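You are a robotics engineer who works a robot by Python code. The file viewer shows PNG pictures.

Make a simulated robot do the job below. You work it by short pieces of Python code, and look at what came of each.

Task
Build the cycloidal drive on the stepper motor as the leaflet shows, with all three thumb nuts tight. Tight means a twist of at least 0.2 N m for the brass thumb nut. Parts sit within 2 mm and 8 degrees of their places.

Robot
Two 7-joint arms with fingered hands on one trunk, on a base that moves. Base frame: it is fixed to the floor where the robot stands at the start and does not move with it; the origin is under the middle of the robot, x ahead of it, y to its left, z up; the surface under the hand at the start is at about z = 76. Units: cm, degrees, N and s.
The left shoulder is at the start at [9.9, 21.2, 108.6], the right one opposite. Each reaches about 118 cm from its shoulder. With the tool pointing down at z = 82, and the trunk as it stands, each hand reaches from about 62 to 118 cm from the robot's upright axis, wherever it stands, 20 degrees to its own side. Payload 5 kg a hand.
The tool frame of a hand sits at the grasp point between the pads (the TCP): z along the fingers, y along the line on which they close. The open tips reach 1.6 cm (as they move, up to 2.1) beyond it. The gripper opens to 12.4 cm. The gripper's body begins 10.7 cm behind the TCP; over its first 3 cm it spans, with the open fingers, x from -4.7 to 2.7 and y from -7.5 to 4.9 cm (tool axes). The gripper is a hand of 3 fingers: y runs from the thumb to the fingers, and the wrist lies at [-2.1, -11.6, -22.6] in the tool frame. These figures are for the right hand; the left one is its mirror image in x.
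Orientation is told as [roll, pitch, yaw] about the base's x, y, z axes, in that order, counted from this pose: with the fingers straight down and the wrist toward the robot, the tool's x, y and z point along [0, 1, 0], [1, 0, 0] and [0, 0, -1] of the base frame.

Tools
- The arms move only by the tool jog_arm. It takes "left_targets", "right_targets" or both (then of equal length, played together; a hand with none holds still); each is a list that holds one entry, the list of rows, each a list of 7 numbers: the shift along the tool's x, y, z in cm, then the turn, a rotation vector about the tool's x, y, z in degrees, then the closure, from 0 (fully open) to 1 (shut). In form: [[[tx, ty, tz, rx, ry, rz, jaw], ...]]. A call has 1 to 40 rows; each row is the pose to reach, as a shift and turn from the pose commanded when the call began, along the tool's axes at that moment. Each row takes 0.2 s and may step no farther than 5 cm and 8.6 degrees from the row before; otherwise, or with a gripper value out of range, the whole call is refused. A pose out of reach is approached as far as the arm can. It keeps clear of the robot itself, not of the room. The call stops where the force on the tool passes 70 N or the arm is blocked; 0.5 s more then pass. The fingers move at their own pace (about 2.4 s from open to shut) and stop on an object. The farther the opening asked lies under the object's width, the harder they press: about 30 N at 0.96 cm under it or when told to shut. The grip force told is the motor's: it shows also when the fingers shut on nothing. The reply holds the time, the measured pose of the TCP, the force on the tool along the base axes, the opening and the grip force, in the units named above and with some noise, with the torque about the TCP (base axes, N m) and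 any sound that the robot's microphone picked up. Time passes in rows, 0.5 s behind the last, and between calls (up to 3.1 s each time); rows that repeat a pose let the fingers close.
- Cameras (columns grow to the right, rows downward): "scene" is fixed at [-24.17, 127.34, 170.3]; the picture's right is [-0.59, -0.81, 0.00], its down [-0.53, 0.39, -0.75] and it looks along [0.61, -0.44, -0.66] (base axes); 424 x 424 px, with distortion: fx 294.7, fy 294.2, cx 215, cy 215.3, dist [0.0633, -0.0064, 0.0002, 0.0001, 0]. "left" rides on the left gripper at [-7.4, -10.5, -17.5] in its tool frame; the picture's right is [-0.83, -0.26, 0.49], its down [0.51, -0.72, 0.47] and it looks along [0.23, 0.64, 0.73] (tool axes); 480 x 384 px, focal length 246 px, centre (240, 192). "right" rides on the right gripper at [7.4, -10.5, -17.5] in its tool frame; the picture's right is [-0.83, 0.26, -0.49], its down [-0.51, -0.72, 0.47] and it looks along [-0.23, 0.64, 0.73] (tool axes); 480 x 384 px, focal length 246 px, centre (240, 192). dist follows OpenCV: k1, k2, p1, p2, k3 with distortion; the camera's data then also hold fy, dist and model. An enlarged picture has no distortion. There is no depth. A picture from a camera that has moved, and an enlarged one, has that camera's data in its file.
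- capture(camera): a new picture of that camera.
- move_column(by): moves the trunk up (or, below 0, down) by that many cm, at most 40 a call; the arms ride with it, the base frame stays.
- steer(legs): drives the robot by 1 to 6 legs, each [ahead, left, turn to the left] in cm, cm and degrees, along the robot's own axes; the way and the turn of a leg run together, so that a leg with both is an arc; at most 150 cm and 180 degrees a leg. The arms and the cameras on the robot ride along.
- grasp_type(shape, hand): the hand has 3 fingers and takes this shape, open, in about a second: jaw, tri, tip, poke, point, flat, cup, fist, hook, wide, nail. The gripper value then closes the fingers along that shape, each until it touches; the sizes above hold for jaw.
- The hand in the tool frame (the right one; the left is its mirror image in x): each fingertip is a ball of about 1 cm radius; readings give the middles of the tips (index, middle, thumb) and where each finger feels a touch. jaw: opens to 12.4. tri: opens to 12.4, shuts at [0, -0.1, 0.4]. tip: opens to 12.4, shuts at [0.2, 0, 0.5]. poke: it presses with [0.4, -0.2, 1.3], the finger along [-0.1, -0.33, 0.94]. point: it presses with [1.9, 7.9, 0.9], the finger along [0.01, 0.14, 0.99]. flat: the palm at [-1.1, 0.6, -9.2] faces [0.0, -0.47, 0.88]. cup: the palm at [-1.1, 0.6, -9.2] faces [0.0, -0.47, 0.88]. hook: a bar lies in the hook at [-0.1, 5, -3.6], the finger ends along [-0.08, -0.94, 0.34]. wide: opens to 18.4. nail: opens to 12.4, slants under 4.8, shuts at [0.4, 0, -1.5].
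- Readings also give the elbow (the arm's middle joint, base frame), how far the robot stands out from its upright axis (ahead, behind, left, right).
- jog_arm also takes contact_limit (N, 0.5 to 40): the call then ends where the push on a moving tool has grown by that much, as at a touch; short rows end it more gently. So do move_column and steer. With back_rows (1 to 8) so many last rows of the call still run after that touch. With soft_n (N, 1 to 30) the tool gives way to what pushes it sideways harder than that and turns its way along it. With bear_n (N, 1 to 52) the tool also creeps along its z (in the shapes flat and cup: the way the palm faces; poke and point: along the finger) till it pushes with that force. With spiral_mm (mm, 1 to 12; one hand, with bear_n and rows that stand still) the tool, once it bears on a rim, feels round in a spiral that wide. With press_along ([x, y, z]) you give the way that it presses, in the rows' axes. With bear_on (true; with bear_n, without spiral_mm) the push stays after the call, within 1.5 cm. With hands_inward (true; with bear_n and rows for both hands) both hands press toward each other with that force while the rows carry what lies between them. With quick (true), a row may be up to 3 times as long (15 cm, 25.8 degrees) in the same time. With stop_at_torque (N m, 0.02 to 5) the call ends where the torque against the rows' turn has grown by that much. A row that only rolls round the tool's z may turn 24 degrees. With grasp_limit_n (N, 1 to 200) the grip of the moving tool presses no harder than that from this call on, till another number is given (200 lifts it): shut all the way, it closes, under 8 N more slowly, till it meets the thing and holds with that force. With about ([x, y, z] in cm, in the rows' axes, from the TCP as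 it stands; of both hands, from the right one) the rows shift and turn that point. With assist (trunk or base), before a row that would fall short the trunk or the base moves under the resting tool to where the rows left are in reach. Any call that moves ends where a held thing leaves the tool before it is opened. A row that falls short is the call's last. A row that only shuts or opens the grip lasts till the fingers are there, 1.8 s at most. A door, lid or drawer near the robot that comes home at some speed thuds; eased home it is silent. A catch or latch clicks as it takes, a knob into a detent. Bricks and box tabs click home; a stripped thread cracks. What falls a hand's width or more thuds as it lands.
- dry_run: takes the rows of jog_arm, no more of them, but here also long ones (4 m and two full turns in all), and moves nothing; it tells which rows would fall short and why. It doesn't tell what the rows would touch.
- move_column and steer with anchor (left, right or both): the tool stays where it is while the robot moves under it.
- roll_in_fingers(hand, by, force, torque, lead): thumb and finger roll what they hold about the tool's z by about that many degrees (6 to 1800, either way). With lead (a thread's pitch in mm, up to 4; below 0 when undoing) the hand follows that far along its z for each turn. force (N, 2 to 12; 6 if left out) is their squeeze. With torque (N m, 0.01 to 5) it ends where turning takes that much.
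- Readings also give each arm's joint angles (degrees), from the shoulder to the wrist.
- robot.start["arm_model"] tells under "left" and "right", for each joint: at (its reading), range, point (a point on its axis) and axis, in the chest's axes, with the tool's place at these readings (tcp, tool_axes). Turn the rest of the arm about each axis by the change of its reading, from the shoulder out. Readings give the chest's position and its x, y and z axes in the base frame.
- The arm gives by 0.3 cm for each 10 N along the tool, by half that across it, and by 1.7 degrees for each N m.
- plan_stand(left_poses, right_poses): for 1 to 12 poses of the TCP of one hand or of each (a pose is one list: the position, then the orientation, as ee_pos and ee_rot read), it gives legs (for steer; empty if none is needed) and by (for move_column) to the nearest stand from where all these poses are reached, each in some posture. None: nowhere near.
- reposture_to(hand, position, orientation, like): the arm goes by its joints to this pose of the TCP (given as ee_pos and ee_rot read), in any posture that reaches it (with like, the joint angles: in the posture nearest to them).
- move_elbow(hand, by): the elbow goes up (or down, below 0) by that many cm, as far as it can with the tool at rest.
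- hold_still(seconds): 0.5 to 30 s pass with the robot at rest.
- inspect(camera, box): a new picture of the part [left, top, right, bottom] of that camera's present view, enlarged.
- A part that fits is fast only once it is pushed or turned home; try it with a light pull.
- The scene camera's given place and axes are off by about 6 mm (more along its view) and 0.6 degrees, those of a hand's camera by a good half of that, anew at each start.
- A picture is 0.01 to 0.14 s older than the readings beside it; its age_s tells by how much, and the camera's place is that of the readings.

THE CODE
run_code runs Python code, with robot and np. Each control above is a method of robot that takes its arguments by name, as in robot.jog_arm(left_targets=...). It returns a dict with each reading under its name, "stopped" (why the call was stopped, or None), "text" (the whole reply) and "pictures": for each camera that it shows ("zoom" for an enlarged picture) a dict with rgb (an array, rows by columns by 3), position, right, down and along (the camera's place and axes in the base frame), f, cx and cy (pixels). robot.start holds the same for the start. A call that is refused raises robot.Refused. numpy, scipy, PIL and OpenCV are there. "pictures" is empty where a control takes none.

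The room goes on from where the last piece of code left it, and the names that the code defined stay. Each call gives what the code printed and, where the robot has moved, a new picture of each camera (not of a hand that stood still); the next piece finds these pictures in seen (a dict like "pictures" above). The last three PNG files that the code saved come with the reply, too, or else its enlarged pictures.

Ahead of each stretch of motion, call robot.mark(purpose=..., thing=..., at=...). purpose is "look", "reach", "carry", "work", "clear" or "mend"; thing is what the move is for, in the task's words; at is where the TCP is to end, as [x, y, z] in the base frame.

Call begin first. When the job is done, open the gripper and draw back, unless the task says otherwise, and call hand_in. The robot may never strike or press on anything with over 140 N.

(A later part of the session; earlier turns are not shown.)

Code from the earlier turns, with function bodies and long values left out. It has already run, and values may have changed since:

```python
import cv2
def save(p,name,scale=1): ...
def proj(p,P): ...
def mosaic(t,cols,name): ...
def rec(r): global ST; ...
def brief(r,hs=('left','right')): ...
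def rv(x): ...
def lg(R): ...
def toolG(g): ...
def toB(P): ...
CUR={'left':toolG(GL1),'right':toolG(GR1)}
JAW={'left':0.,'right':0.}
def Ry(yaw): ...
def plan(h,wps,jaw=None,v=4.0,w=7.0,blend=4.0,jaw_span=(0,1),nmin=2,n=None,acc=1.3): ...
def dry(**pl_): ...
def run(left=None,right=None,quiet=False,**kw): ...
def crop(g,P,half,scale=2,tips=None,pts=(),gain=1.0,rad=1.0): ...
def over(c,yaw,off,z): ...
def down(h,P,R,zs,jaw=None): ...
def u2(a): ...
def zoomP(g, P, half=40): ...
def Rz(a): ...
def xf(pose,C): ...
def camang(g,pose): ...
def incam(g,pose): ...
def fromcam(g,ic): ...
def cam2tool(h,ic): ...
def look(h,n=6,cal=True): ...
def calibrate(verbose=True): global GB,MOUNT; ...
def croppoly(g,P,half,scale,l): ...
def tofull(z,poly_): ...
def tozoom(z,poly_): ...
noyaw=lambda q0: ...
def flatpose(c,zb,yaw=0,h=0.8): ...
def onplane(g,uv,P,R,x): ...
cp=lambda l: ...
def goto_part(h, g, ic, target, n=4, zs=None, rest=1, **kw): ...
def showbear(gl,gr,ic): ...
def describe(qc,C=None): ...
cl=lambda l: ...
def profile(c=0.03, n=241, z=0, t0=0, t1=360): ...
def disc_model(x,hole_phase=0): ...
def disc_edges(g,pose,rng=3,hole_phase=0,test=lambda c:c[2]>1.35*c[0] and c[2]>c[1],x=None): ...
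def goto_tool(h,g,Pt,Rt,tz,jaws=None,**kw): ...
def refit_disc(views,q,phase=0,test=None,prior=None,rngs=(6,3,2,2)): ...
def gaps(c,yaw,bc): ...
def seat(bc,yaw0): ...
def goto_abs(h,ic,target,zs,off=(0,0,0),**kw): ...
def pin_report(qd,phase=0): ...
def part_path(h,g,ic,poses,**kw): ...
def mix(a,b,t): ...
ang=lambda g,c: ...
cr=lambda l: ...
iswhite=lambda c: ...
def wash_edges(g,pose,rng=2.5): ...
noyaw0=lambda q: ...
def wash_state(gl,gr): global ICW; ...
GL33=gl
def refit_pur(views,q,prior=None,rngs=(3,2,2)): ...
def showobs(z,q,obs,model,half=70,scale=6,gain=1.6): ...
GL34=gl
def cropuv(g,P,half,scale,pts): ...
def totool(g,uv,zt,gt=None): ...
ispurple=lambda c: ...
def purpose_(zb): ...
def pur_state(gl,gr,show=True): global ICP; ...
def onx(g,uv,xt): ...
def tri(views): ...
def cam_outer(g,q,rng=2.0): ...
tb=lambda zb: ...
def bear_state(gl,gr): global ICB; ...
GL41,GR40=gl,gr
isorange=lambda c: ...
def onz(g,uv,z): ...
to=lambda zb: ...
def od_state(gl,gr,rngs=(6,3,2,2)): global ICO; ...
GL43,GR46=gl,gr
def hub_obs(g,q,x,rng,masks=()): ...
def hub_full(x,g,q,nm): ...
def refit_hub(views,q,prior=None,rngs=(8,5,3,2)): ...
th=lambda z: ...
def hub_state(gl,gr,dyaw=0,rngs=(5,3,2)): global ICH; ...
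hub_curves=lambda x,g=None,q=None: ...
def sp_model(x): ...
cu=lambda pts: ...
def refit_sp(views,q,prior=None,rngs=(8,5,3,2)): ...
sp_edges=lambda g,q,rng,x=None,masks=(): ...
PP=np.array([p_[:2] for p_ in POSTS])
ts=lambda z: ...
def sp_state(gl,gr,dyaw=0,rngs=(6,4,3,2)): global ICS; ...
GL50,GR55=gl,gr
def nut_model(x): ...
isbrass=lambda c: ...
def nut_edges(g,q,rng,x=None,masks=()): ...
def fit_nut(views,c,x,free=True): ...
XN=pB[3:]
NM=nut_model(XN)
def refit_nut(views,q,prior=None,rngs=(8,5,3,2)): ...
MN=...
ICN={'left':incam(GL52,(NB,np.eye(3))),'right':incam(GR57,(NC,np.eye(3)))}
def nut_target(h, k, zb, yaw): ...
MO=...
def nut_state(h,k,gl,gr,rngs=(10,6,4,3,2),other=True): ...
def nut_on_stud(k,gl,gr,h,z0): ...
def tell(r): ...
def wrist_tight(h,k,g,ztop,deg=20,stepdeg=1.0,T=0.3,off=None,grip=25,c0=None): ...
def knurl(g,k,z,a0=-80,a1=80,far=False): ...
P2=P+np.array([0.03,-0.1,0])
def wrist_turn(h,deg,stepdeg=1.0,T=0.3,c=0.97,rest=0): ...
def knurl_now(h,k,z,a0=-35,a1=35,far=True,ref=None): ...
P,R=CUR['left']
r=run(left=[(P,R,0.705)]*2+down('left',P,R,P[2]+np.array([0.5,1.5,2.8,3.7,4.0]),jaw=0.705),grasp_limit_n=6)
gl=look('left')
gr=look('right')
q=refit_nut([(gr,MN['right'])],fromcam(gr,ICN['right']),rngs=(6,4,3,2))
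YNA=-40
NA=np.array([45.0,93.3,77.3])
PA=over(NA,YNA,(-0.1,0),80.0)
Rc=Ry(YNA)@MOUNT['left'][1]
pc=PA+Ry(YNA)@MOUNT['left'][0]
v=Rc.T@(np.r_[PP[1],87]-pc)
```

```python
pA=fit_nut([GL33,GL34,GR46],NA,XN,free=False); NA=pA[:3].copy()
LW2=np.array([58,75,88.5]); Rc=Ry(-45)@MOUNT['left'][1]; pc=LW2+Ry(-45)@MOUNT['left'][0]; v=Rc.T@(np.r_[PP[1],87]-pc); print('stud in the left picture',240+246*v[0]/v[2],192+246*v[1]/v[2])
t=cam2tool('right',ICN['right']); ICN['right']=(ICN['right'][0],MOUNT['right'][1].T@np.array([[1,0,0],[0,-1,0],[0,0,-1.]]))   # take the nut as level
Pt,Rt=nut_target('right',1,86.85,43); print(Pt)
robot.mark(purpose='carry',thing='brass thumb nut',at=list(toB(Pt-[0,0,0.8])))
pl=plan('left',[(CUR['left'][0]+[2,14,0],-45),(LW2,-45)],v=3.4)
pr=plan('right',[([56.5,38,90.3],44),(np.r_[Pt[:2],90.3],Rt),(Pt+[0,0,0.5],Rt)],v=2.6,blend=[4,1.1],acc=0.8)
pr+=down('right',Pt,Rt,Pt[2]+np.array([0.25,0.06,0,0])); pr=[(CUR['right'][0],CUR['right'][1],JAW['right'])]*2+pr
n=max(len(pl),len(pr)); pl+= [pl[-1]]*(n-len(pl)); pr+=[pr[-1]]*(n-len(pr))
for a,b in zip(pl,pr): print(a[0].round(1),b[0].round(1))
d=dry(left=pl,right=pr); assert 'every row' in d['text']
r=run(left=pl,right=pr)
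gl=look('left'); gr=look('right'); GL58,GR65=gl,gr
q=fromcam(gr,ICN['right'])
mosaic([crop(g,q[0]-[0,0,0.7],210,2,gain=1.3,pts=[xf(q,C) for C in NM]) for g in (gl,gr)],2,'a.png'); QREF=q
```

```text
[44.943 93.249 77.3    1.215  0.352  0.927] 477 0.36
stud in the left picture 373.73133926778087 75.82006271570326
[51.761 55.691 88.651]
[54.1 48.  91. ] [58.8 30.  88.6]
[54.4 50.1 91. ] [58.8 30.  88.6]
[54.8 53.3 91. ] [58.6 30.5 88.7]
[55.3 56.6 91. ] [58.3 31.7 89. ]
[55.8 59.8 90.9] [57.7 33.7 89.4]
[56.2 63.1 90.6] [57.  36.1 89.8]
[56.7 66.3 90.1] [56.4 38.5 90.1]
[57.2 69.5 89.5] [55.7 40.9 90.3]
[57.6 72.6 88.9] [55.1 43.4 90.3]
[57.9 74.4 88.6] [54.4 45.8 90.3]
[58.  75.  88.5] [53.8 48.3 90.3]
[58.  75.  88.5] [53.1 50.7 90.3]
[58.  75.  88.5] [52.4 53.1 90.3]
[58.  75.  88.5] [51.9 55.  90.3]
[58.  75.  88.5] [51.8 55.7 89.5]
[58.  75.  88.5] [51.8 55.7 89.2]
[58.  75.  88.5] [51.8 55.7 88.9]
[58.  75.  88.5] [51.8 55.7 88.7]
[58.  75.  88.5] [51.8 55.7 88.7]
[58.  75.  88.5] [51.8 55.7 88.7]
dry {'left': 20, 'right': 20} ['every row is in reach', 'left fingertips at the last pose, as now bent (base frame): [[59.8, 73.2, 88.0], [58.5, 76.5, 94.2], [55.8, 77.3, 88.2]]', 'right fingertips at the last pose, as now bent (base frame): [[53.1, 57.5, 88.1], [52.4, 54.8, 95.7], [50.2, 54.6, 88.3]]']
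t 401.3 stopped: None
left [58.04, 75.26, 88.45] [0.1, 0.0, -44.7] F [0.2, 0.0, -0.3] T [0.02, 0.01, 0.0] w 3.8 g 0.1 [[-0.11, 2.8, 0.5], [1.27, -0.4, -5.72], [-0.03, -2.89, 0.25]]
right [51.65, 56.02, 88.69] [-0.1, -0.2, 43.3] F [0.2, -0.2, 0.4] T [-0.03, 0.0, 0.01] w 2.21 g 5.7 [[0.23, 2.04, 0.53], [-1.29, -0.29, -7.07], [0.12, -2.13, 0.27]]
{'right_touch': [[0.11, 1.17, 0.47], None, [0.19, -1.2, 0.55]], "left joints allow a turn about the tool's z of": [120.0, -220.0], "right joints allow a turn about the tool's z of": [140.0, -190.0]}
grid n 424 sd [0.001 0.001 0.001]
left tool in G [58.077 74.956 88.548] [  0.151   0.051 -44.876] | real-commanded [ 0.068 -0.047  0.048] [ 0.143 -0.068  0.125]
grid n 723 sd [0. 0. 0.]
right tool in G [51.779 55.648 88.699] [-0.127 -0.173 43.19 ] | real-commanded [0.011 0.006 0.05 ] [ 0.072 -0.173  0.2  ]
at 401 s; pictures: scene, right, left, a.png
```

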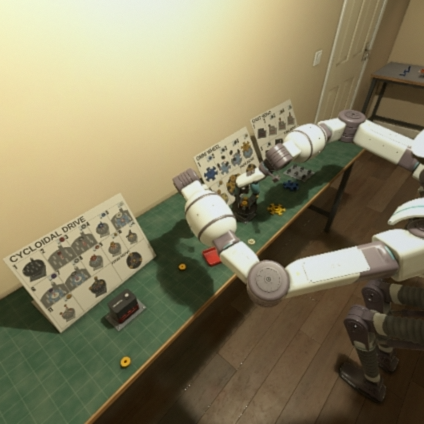

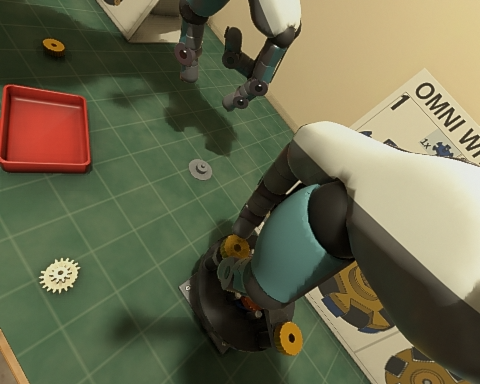

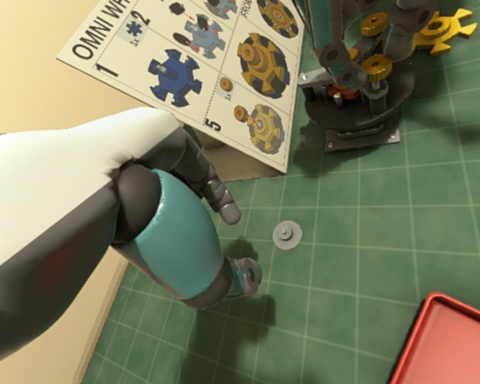

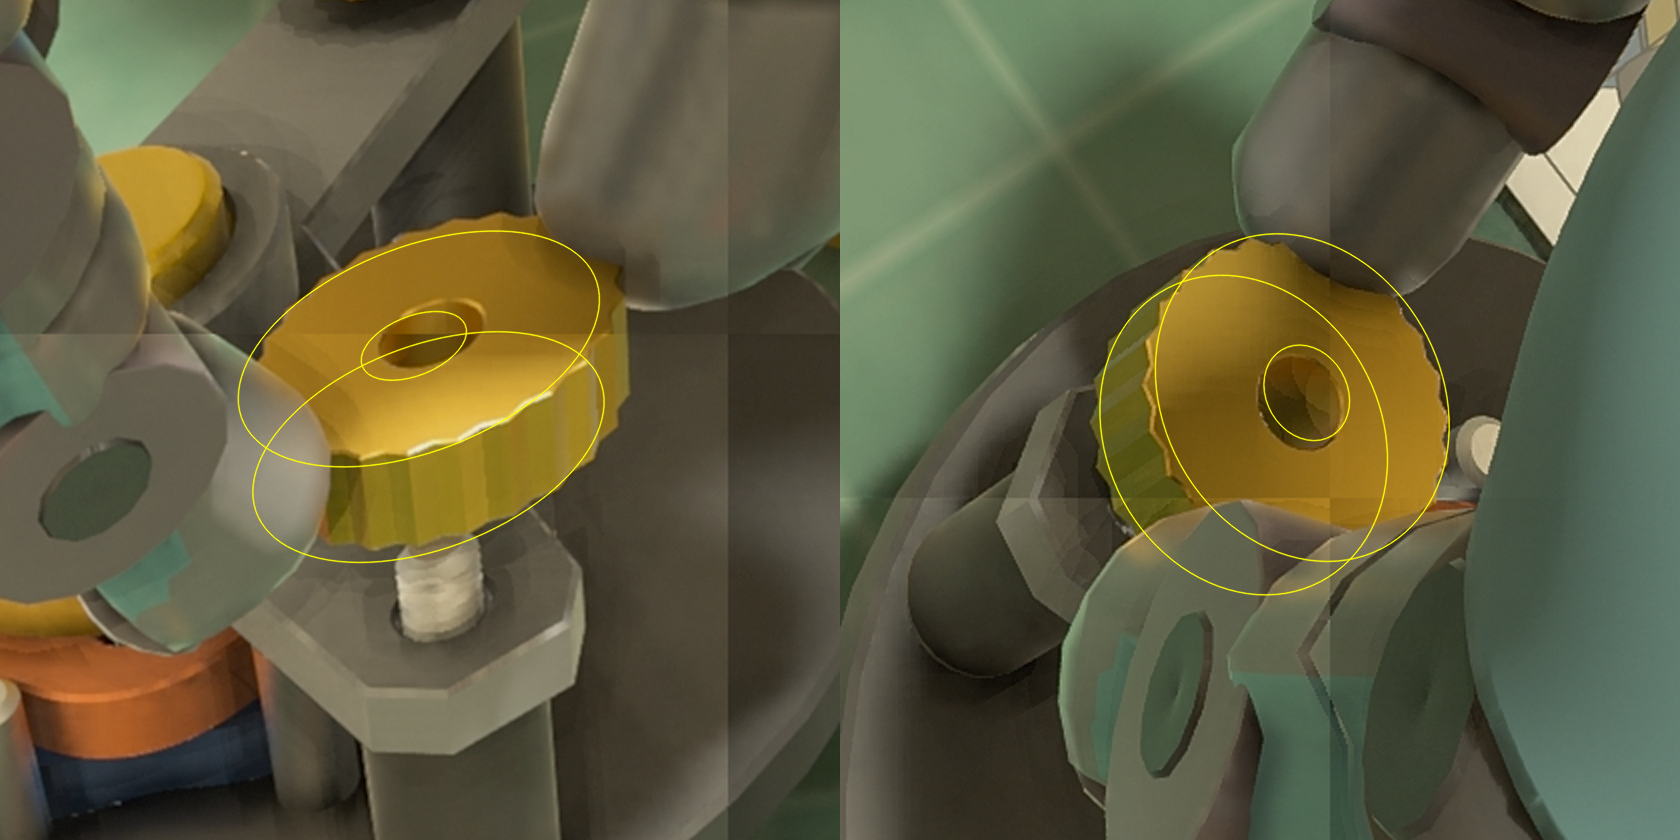

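```python
c0=QREF[0]-[0,0,0.7]; QG=(QREF[0]+np.array([-0.1,-0.1,0.03]),QREF[1])
MO['right']=([cropuv(gl,c0,210,2,[(100,300),(230,320),(300,385),(340,450),(335,560),(200,660),(0,600)]),cropuv(gl,c0,210,2,[(530,100),(528,215),(570,255),(625,280),(640,320),(840,300),(840,0)])],proj(gl,QG[0])[0])
ICN['right']=incam(gr,QG)
qn=nut_state('right',1,gl,gr,rngs=(12,8,6,4,3,2))
```

```text
419 pose [51.711 55.72  88.243] rpy [ -0.1   1.1 133.2] axis [-0.015  0.013  1.   ] sd px 0.63 +- [0.001 0.001 0.002] [0.1 0.1 0.2]
lower end [51.731 55.704 86.943] err [-0.069 -0.116] tilt 1.1 in tool [ 0.1   -0.002  0.455] [ 0.017  0.    -1.   ]
at 401 s; pictures: a.png
```

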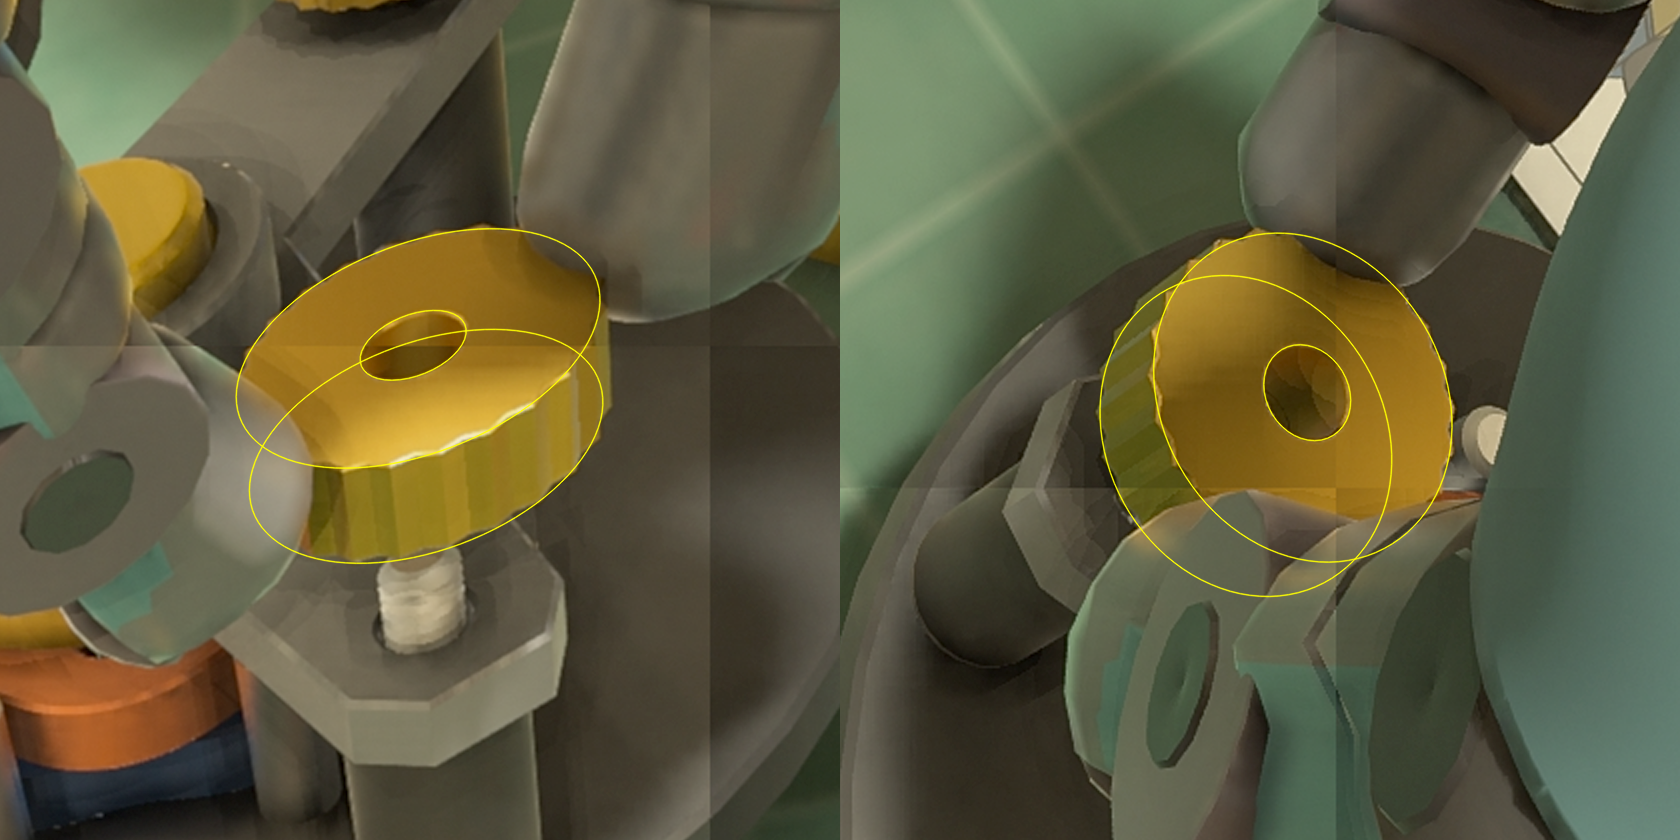

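```python
P,R=CUR['right']; sh=np.array([0.05,0.095,0])
r=run(right=[(P+sh+[0,0,-dz],R,JAW['right']) for dz in (0.1,0.25,0.4,0.52,0.64,0.75,0.85,0.95,1.05,1.15,1.25)],contact_limit=2)
gl=look('left'); gr=look('right'); qn=nut_state('right',1,gl,gr)
```

```text
t 403.7 stopped: stopped in row 9 (right hand): the force on the tool changed by as much as was asked; the commanded pose now lies on the row's line, as far along as the tool got
right [51.9, 56.15, 87.85] [-0.2, -0.2, 43.3] F [-1.7, -1.7, -0.8] T [-0.01, 0.04, -0.02] w 2.22 g 6.0 [[0.17, 1.91, 0.54], [-1.29, -0.29, -7.07], [0.0, -2.1, 0.37]]
{'right_touch': [[0.08, 1.22, 0.48], None, [0.03, -1.31, 0.52]], "right joints allow a turn about the tool's z of": [140.0, -190.0], 'stopped in row 9 (right hand)': "the force on the tool changed by as much as was asked; the commanded pose now lies on the row's line, as far along as the tool got"}
grid n 413 sd [0.001 0.001 0.001]
left tool in G [58.074 74.952 88.564] [  0.159   0.04  -44.876] | real-commanded [ 0.01  -0.045 -0.005] [-0.019 -0.032 -0.02 ]
grid n 705 sd [0. 0. 0.]
right tool in G [51.914 55.822 87.819] [-0.141 -0.146 43.183] | real-commanded [0.127 0.058 0.024] [ 0.035 -0.185  0.172]
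429 pose [51.797 55.823 87.34 ] rpy [  0.    0.7 133.2] axis [-0.008  0.01   1.   ] sd px 0.68 +- [0.001 0.001 0.002] [0.1 0.2 0.2]
lower end [51.807 55.811 86.04 ] err [ 0.007 -0.009] tilt 0.7 in tool [ 0.083 -0.085  0.478] [ 0.01   0.003 -1.   ]
at 404 s; pictures: scene, right, a.png
```

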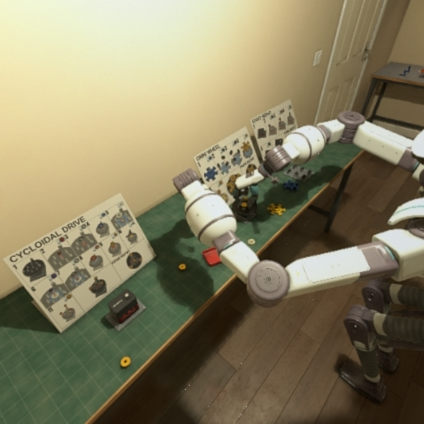

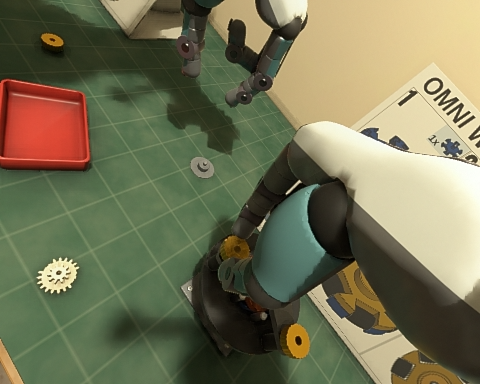

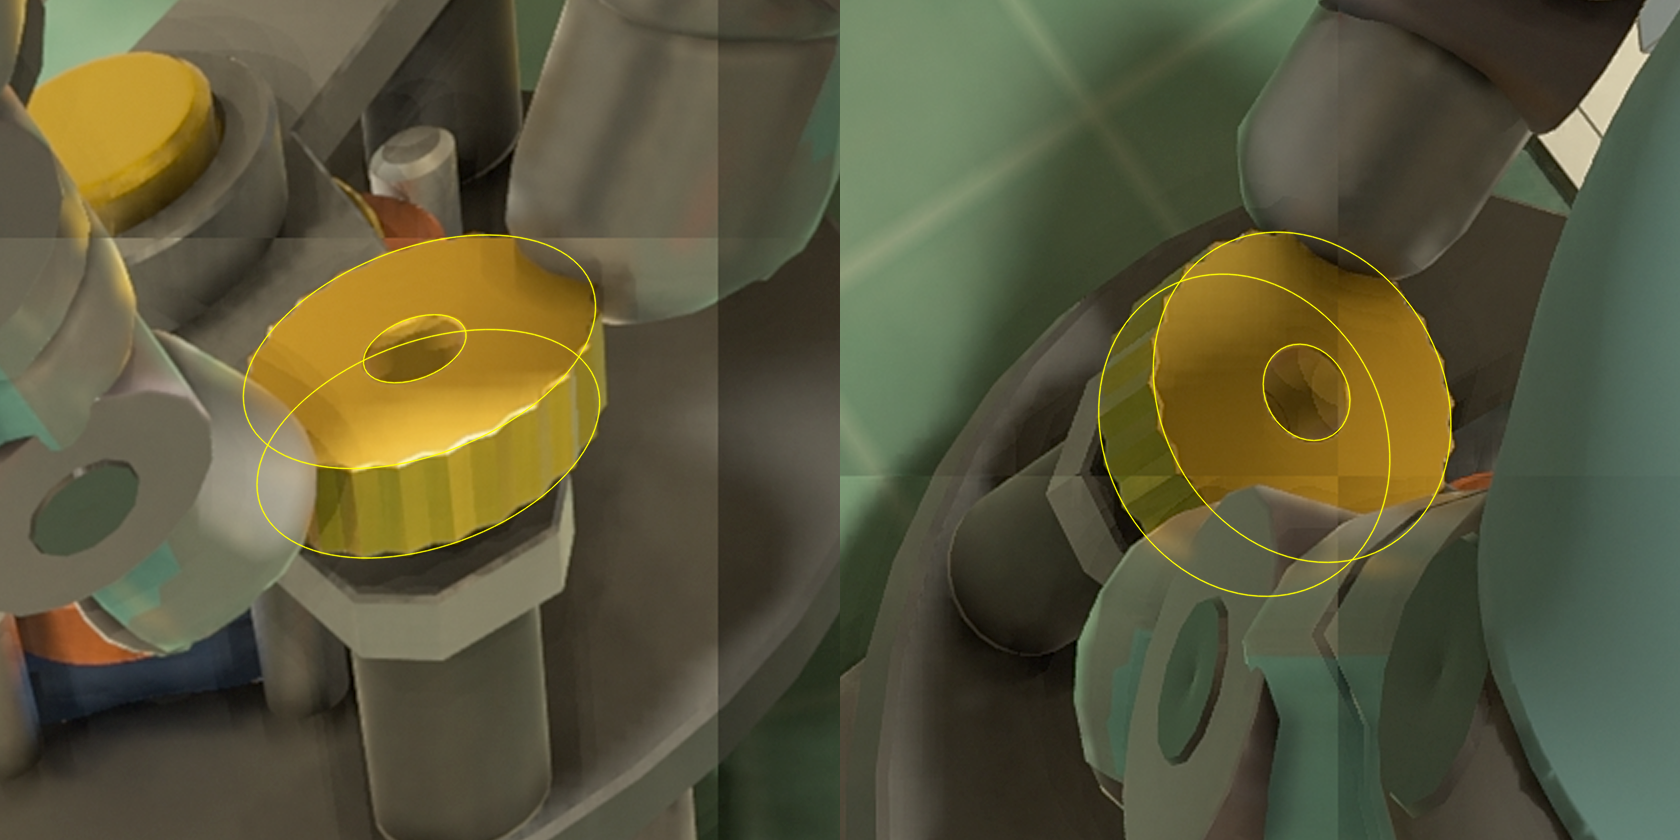

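```python
Pn,Rn=toolG(gr); P,R=CUR['right']; Pt=np.r_[PP[1],qn[0][2]]-Rn@np.array([0.1,-0.03,0.0]); d=Pt-Pn; print(d)
robot.mark(purpose='work',thing='brass thumb nut',at=list(toB(Pt-[0,0,0.4])))
d[:2]*=0.7
r=run(right=[(P,R,0.765),(P+d*0.6,R,0.765),(P+d,R,0.765)])
r=rec(robot.roll_in_fingers(hand='right',by=900,force=6,lead=1.6)); tell(r)
gl=look('left'); gr=look('right'); GL59,GR66=gl,gr; qn=nut_on_stud(1,gl,gr,'right',86.96)
mosaic([crop(g_,qn[0]-[0,0,0.7],210,2,gain=1.3,pts=[xf(qn,C) for C in NM]) for g_ in (gl,gr)],2,'a.png')
```

```text
[-0.024 -0.054 -0.478]
t 405.4 stopped: None
right [51.71, 56.04, 87.33] [-0.1, -0.2, 43.3] F [-0.1, -0.3, -0.6] T [-0.02, 0.0, 0.03] w 2.75 g 0.0 [[0.25, 2.34, 0.55], [-1.18, -0.46, -5.81], [-0.07, -2.5, 0.36]]
{"right joints allow a turn about the tool's z of": [140.0, -190.0]}
{'stopped': None, 'time': 453.1, 'left_mean force': [0.12, 0.13, 0.04], 'right_mean force': [0.07, -0.56, 0.1], 'fingers rolled': 900.0, 'strokes': 23}
grid n 411 sd [0.001 0.001 0.001]
left tool in G [58.075 74.952 88.566] [  0.161   0.039 -44.871] | real-commanded [ 0.014 -0.053  0.01 ] [ 0.004 -0.024 -0.016]
grid n 691 sd [0. 0. 0.]
right tool in G [51.826 55.823 86.944] [-0.144 -0.189 43.177] | real-commanded [-0.009  0.142  0.125] [-0.003 -0.195  0.268]
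410 pose [51.8   55.82  86.944] rpy [-0.5 -0.4  0. ] axis [-0.007  0.009  1.   ] sd px 0.78 +- [0.002 0.002 0.002] [0.2 0.2 0.2]
nut top in tool [ 0.016 -0.022 -0.001]
at 453 s; pictures: scene, right, a.png
```

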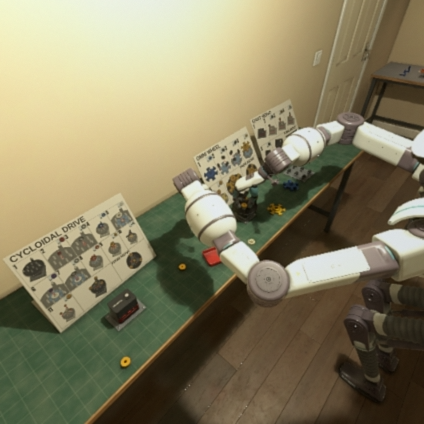

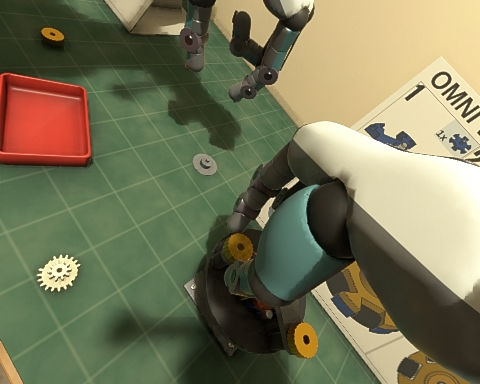

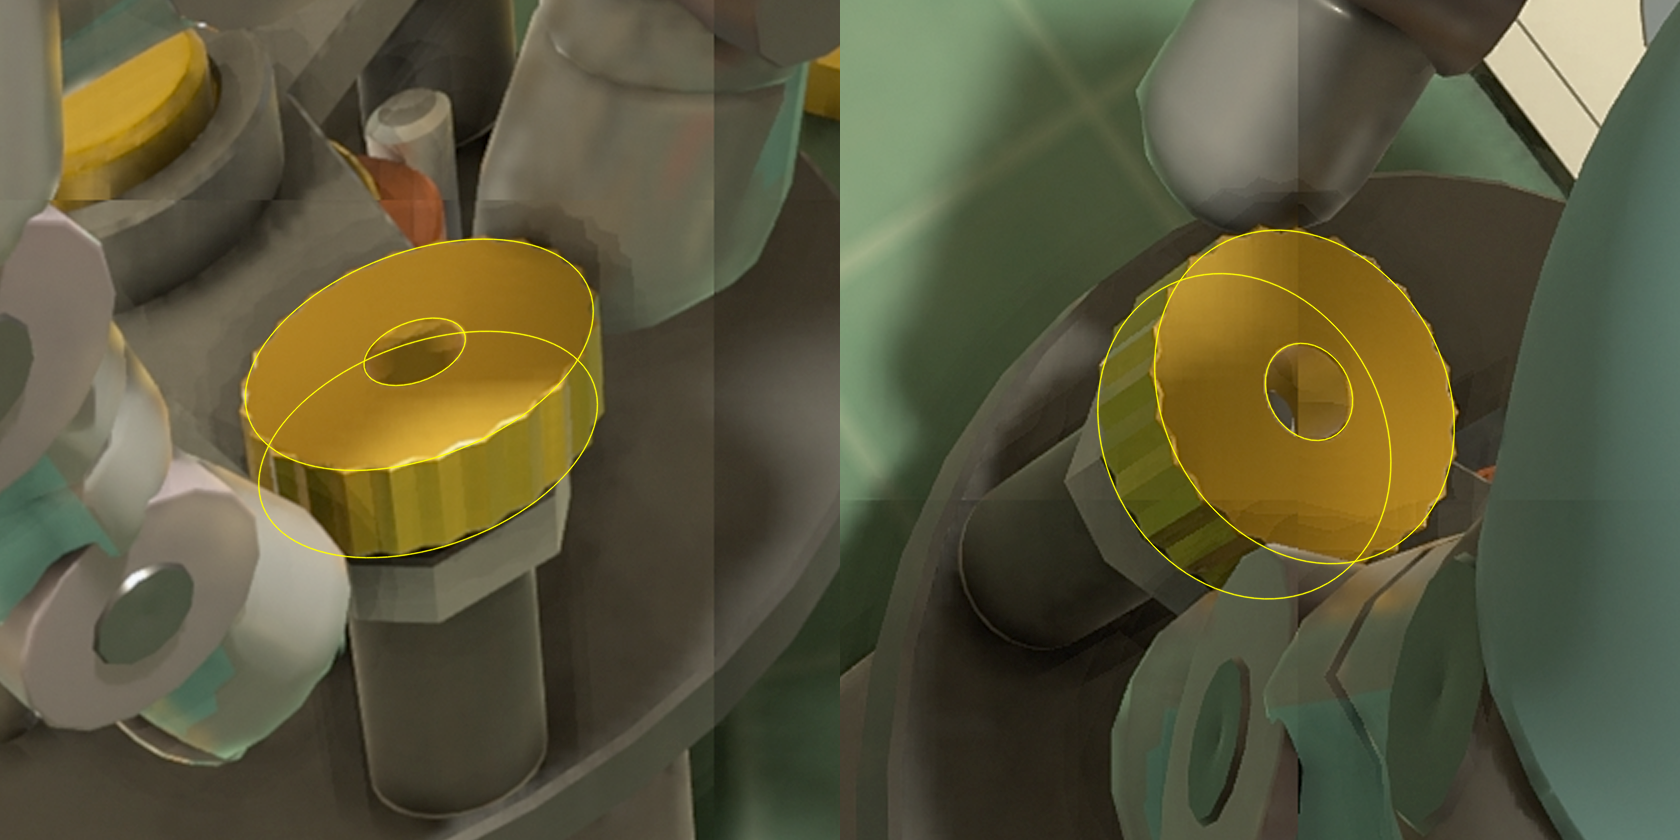

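```python
robot.mark(purpose='work',thing='second brass thumb nut',at=[float(x) for x in toB(np.r_[PP[1],86.93])])
r=rec(robot.roll_in_fingers(hand='right',by=180,force=12,torque=0.27,lead=1.5)); tell(r); brief(r,('right',))
gr=look('right',cal=False); gl=look('left',cal=False)
q=nut_on_stud(1,gl,gr,'right',86.93); print(q[0])
mosaic([crop(g_,q[0]-[0,0,0.7],260,1.6,gain=1.3) for g_ in (gl,gr)],2,'a.png')
```

```text
{'stopped': None, 'time': 481.4, 'left_mean force': [-0.11, 0.15, -0.06], 'right_mean force': [0.23, -0.24, 0.76], 'fingers rolled': 180.0, 'strokes': 5}
t 481.4 stopped: None
right [51.76, 55.99, 87.02] [0.5, -0.2, 3.4] F [-0.4, 0.5, 0.2] T [0.01, 0.03, 0.01] w 3.2 g 0.1 [[0.19, 2.61, 0.52], [-1.27, -0.47, -5.64], [0.02, -2.78, 0.37]]
grid n 535 sd [0.    0.001 0.001]
right tool in G [51.883 55.643 86.955] [ 0.494 -0.161  3.164] | real-commanded [ 0.008 -0.009  0.014] [-0.166 -0.053  0.114]
grid n 423 sd [0.001 0.001 0.001]
left tool in G [58.077 74.95  88.556] [  0.158   0.042 -44.875] | real-commanded [ 0.019 -0.054 -0.012] [ 0.051 -0.032 -0.015]
414 pose [51.794 55.825 86.946] rpy [ 0.1 -0.3  0. ] axis [-0.005 -0.001  1.   ] sd px 0.60 +- [0.001 0.002 0.002] [0.1 0.2 0.2]
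nut top in tool [ 0.186 -0.079  0.011]
[51.794 55.825 86.946]
at 481 s; pictures: scene, right, a.png
```

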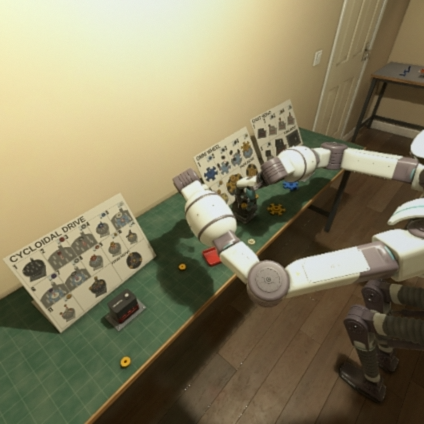

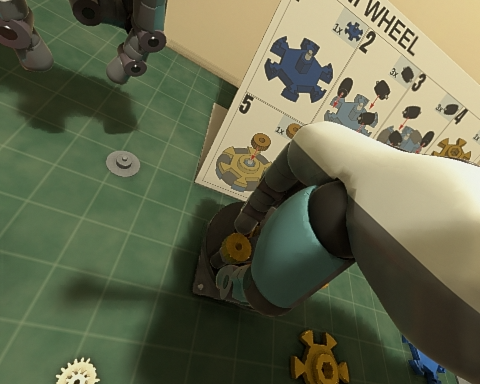

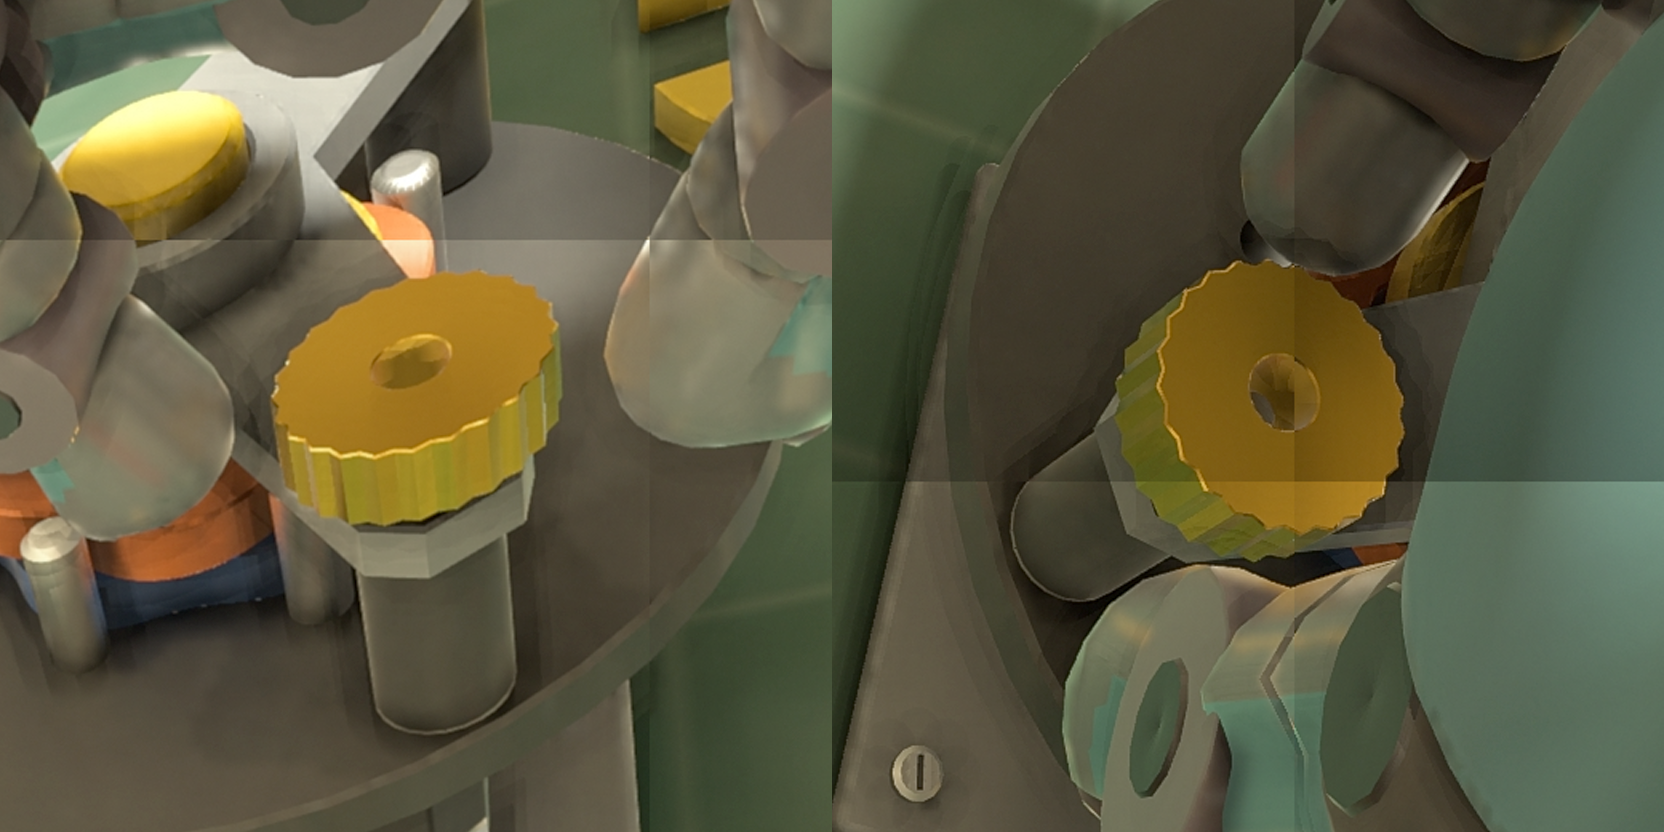

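```python
GL60,GR67=gl,gr
print(ST['text'][-400:])
for nm,g in (('GL59',GL59),('GL60',GL60),('GR66',GR66),('GR67',GR67)):
    print(nm,[np.round(knurl(g,1,86.94,a0,a1,far),2) for a0,a1,far in ((-35,35,True),(-35,35,False))])
P=np.r_[PP[1],86.4]
mosaic([crop(g_,P,130,3.2,gain=1.3) for g_ in (GL59,GL60,GR66,GR67)],2,'a.png')
```

```text
[0.02, -2.78, 0.37]]
right_joint angles: [116.9, 5.2, -76.3, 95.0, 42.6, -104.1, 87.1]
right_elbow: [44.23, 9.8, 99.57]
trunk travel left (down, up): [-26.1, 30.2]
robot x, y, heading: [-16.66, 19.26, 12.0]
stands out: [90.3, 29.9, 67.9, 29.4]
chest position: [-8.36, 21.14, 108.39]
chest axes: [[0.7819, 0.1691, -0.6], [-0.2113, 0.9774, 0.0], [0.5865, 0.1268, 0.8]]
fingers rolled: 180.0
strokes: 5
GL59 [array([4.32, 2.56]), array([4.72, 2.56])]
GL60 [array([13.46,  2.83]), array([11.69,  1.92])]
GR66 [array([4.39, 2.42]), array([3.84, 2.29])]
GR67 [array([13.26,  2.11]), array([12.69,  2.43])]
at 481 s; pictures: a.png
```

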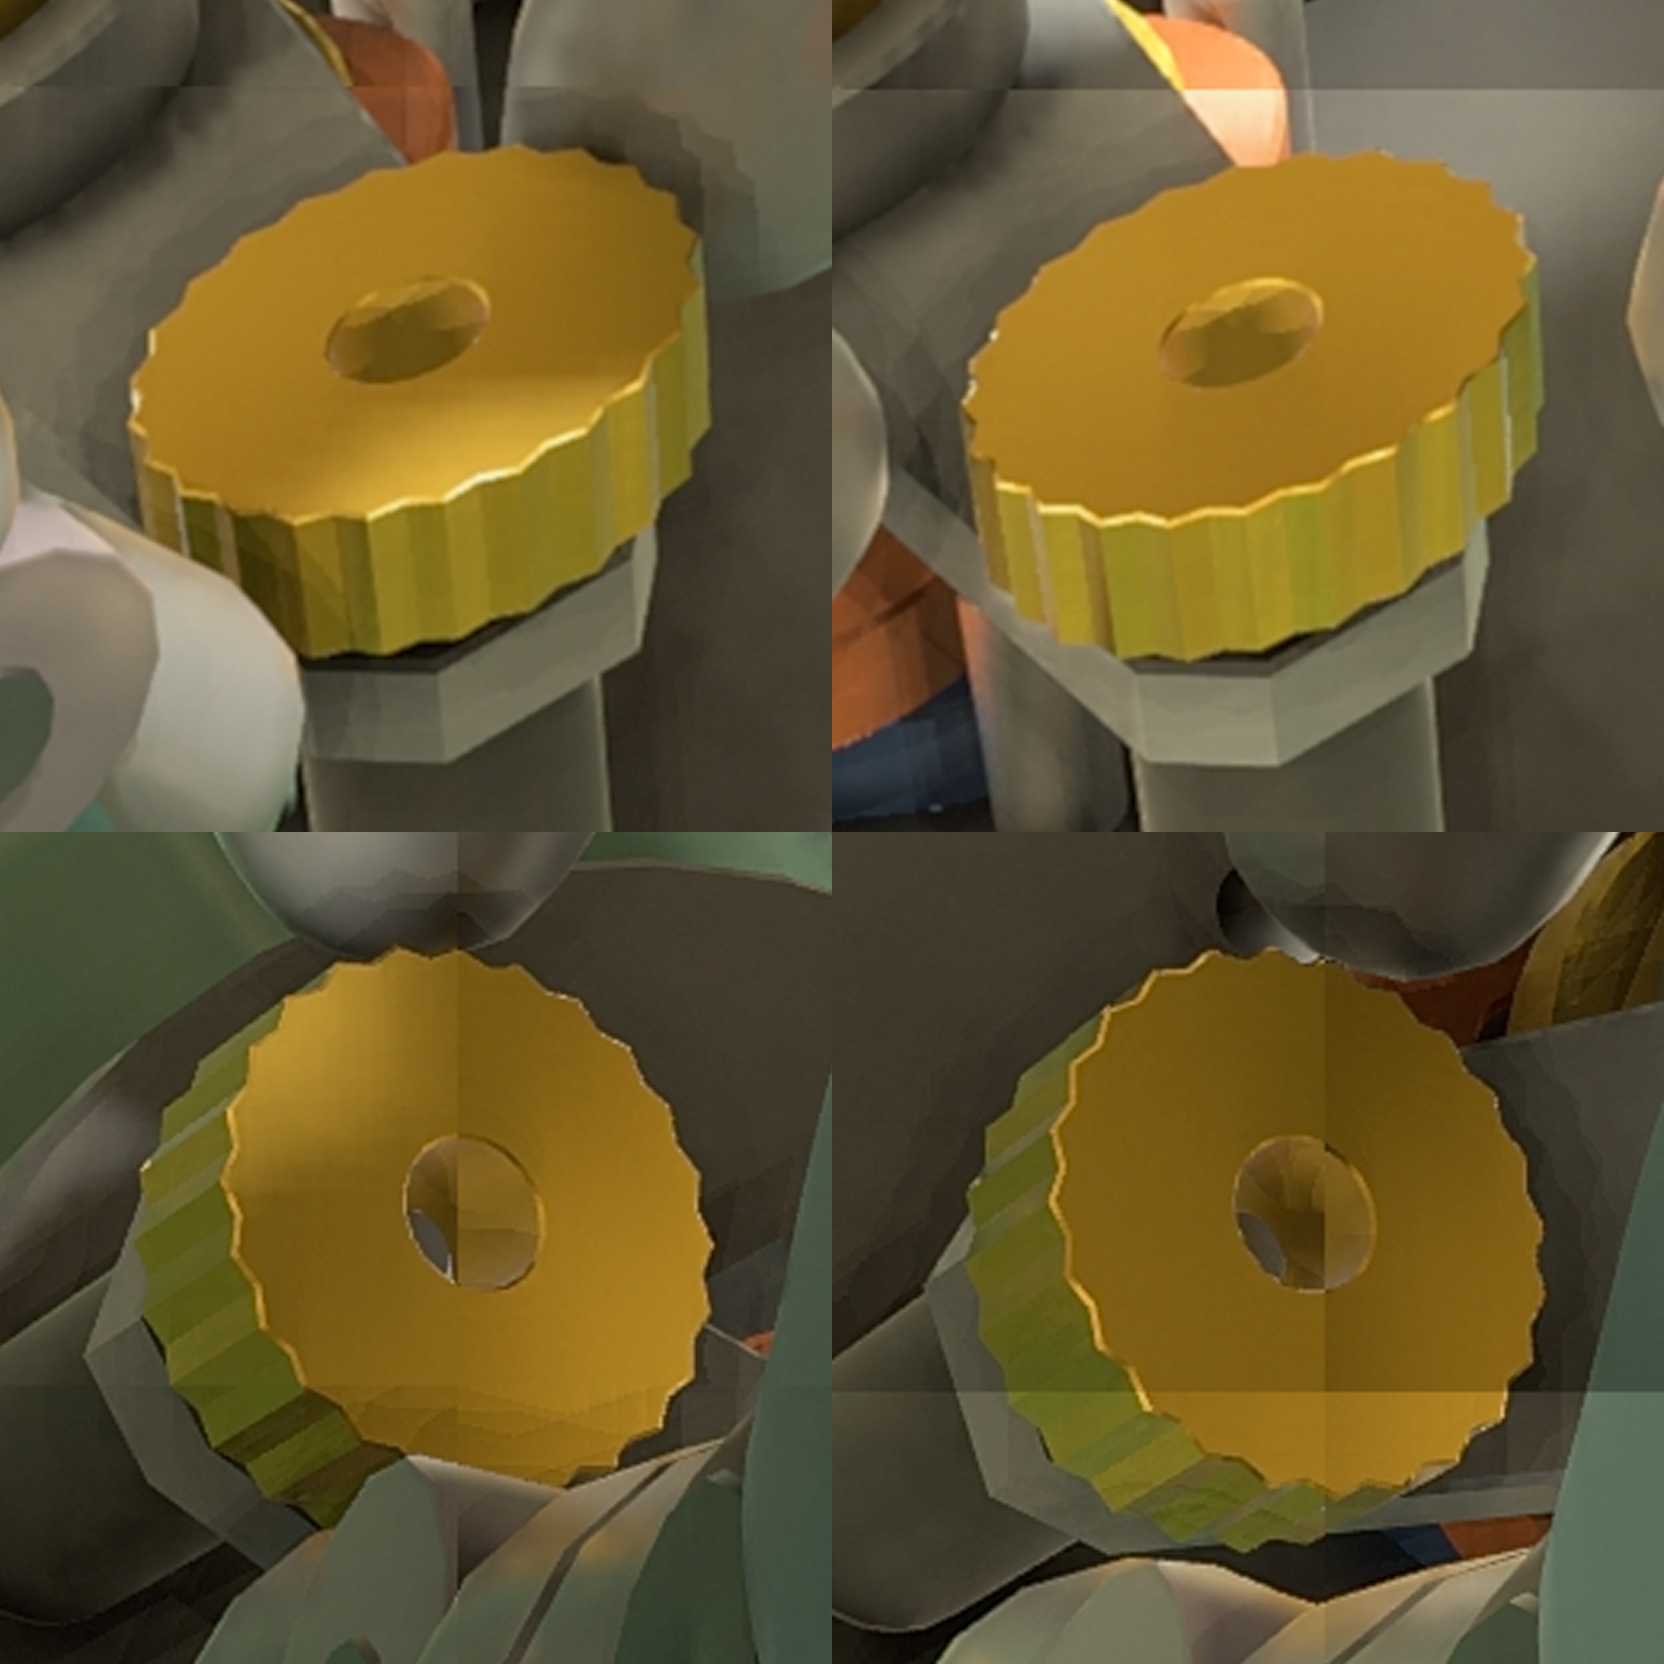

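```python
def patch_shift(g0,g1,Pts,ch=0,zs=np.arange(-0.04,0.0401,0.001)):
    # best vertical shift of a 3D sample patch between two pictures
    def samp(g,X):
        uv=(proj(g,X)-0.5).astype(np.float32)[None]
        return cv2.remap(cv2.GaussianBlur(g['rgb'].astype(np.float32),(0,0),0.8),uv[...,0],uv[...,1],cv2.INTER_CUBIC)[0]
    return samp
def rim_profile(g,k,z,a0,a1,far,rr=np.linspace(1.0,1.5,101)):
    a=camang(g,(np.r_[PP[k],z],np.eye(3)))+(180 if far else 0); th=np.arange(a+a0,a+a1,0.5)
    X=np.r_[PP[k],z]+rr[None,:,None]*np.array([u2(t) for t in th])[:,None,:]
    uv=(proj(g,X.reshape(-1,3))-0.5).astype(np.float32).reshape(len(th),len(rr),2)
    I=cv2.remap(g['rgb'],uv[...,0],uv[...,1],cv2.INTER_CUBIC).astype(float); v=I[...,0]-I[...,2]
    m=(v-v[:,-10:].mean(1)[:,None])/(v[:,:10].mean(1)-v[:,-10:].mean(1))[:,None]
    return rr[0]+np.clip(m,0,1).sum(1).mean()*(rr[1]-rr[0])
for nm,g in (('GL59',GL59),('GL60',GL60)):
    print(nm,'far rim radius at z=86.94',rim_profile(g,1,86.94,-30,0,True).round(4),rim_profile(g,1,86.94,0,30,True).round(4),rim_profile(g,1,86.94,-30,30,True).round(4), 'cam',g['position'])
# the spider arm's lower edge as a reference
def edge_at(g,A,B,n=30,L=0.12):
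    X=A+(B-A)*np.linspace(0,1,n)[:,None]; zs=np.linspace(-L,L,49)
    Y=X[:,None,:]+zs[None,:,None]*np.array([0,0,1.])
    uv=(proj(g,Y.reshape(-1,3))-0.5).astype(np.float32).reshape(n,len(zs),2)
    I=cv2.remap(g['rgb'],uv[...,0],uv[...,1],cv2.INTER_CUBIC).astype(float).sum(2).mean(0)
    m=(I-I[:5].mean())/(I[-5:].mean()-I[:5].mean()); return L-np.clip(m,0,1).sum()*(zs[1]-zs[0])
u,v=proj(GL59,np.r_[PP[1],86.4])[0]; x0=int(u-130);y0=int(v-130)
A=onz(GL59,np.array([x0+330/3.2,y0+762/3.2]),85.28); B=onz(GL59,np.array([x0+430/3.2,y0+764/3.2]),85.28)
A=np.ravel(A);B=np.ravel(B)
print([edge_at(g,A,B).round(4) for g in (GL59,GL60)])
d=np.r_[PP[1],86.94]-GL60['position']; print('dz per dr',-d[2]/np.hypot(d[0],d[1]))
mosaic([crop(g_,np.r_[PP[1],86.4],130,2,gain=1.3,pts=[np.array([A,B])]) for g_ in (GL59,GL60)],2,'a.png')
```

```text
GL59 far rim radius at z=86.94 1.2165 1.2134 1.215 cam [ 45.732  77.237 105.43 ]
GL60 far rim radius at z=86.94 1.2714 1.1956 1.2335 cam [ 45.735  77.236 105.421]
[np.float64(0.0088), np.float64(0.0002)]
dz per dr 0.8302781374284478
at 481 s; pictures: a.png
```

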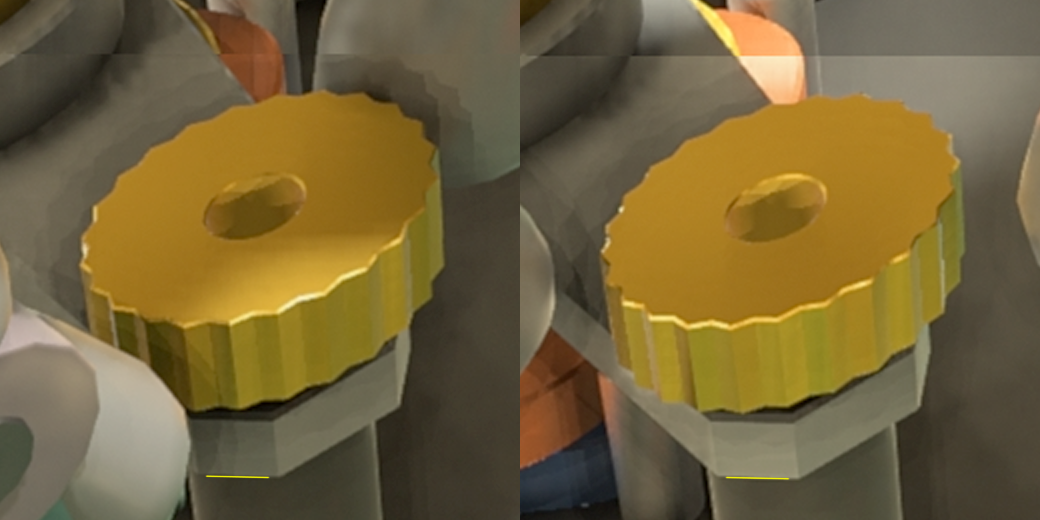

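```python
h='right'
Pn,Rn=toolG(GR67); P,R=CUR[h]
off=np.array([0.1,-0.02,0.08]); A=np.r_[PP[1],86.935]
ps=[]
for t in np.array([0.1,0.24,0.38,0.52,0.66,0.8,0.93,1.0]):
    Rt=rv(lg(Ry(55)@R.T)*t)@R
    o=(1-t)*(R.T@(A-P))+t*off
    ps.append((A-Rt@o,Rt,0.74))
Pe,Re,_=ps[-1]
ps+= [(Pe,Re,0.78),(Pe,Re,0.82),(Pe,Re,1.0),(Pe,Re,1.0),(Pe,Re,1.0)]
dry(right=ps)
robot.mark(purpose='work',thing='second brass thumb nut',at=[float(x) for x in toB(Pe)])
r=run(right=ps,grasp_limit_n=60)
print(r.get('right_touch'))
gr=look('right',cal=False); GR68=gr
Pn,Rn=toolG(gr); print('nut top in tool',Rn.T@(A-Pn), 'knurl',knurl(gr,1,86.935,-35,35,False),knurl(gr,1,86.935,-35,35,True))
gl=look('left',cal=False); GL61=gl; print(knurl(gl,1,86.935,-10,35,True))
mosaic([crop(g_,A-[0,0,0.7],260,1.6,gain=1.3) for g_ in (gl,gr)],2,'a.png')
```

```text
dry {'right': 13} ['every row is in reach', 'right fingertips at the last pose, as now bent (base frame): [[53.2, 58.3, 86.5], [52.6, 55.0, 92.7], [50.2, 53.8, 86.7]]']
t 485.0 stopped: None
right [51.89, 56.03, 87.0] [-0.2, -0.1, 55.2] F [-0.6, -1.3, 0.2] T [0.04, -0.01, -0.06] w 2.18 g 30.0 [[0.27, 1.81, 0.39], [-1.27, -0.31, -6.96], [-0.02, -1.96, 0.27]]
{'left_mean force': [0.08, -0.13, 0.04], 'right_mean force': [-0.26, -0.7, 0.11], 'right_touch': [[0.2, 1.17, 0.41], None, [-0.02, -1.25, 0.29]], "right joints allow a turn about the tool's z of": [150.0, -180.0]}
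[[0.2, 1.17, 0.41], None, [-0.02, -1.25, 0.29]]
grid n 729 sd [0. 0. 0.]
right tool in G [51.886 55.838 87.056] [-0.169 -0.162 55.049] | real-commanded [0.017 0.017 0.079] [-0.003 -0.213  0.005]
nut top in tool [ 0.061 -0.064  0.121] knurl (np.float64(nan), np.float64(nan)) (np.float64(13.815436926815172), np.float64(2.788733082846819))
grid n 415 sd [0.001 0.001 0.001]
left tool in G [58.076 74.94  88.57 ] [  0.163   0.044 -44.877] | real-commanded [ 0.019 -0.064  0.006] [-0.008 -0.011 -0.012]
(np.float64(13.287488356474071), np.float64(2.3646993178798072))
at 485 s; pictures: scene, right, a.png
```

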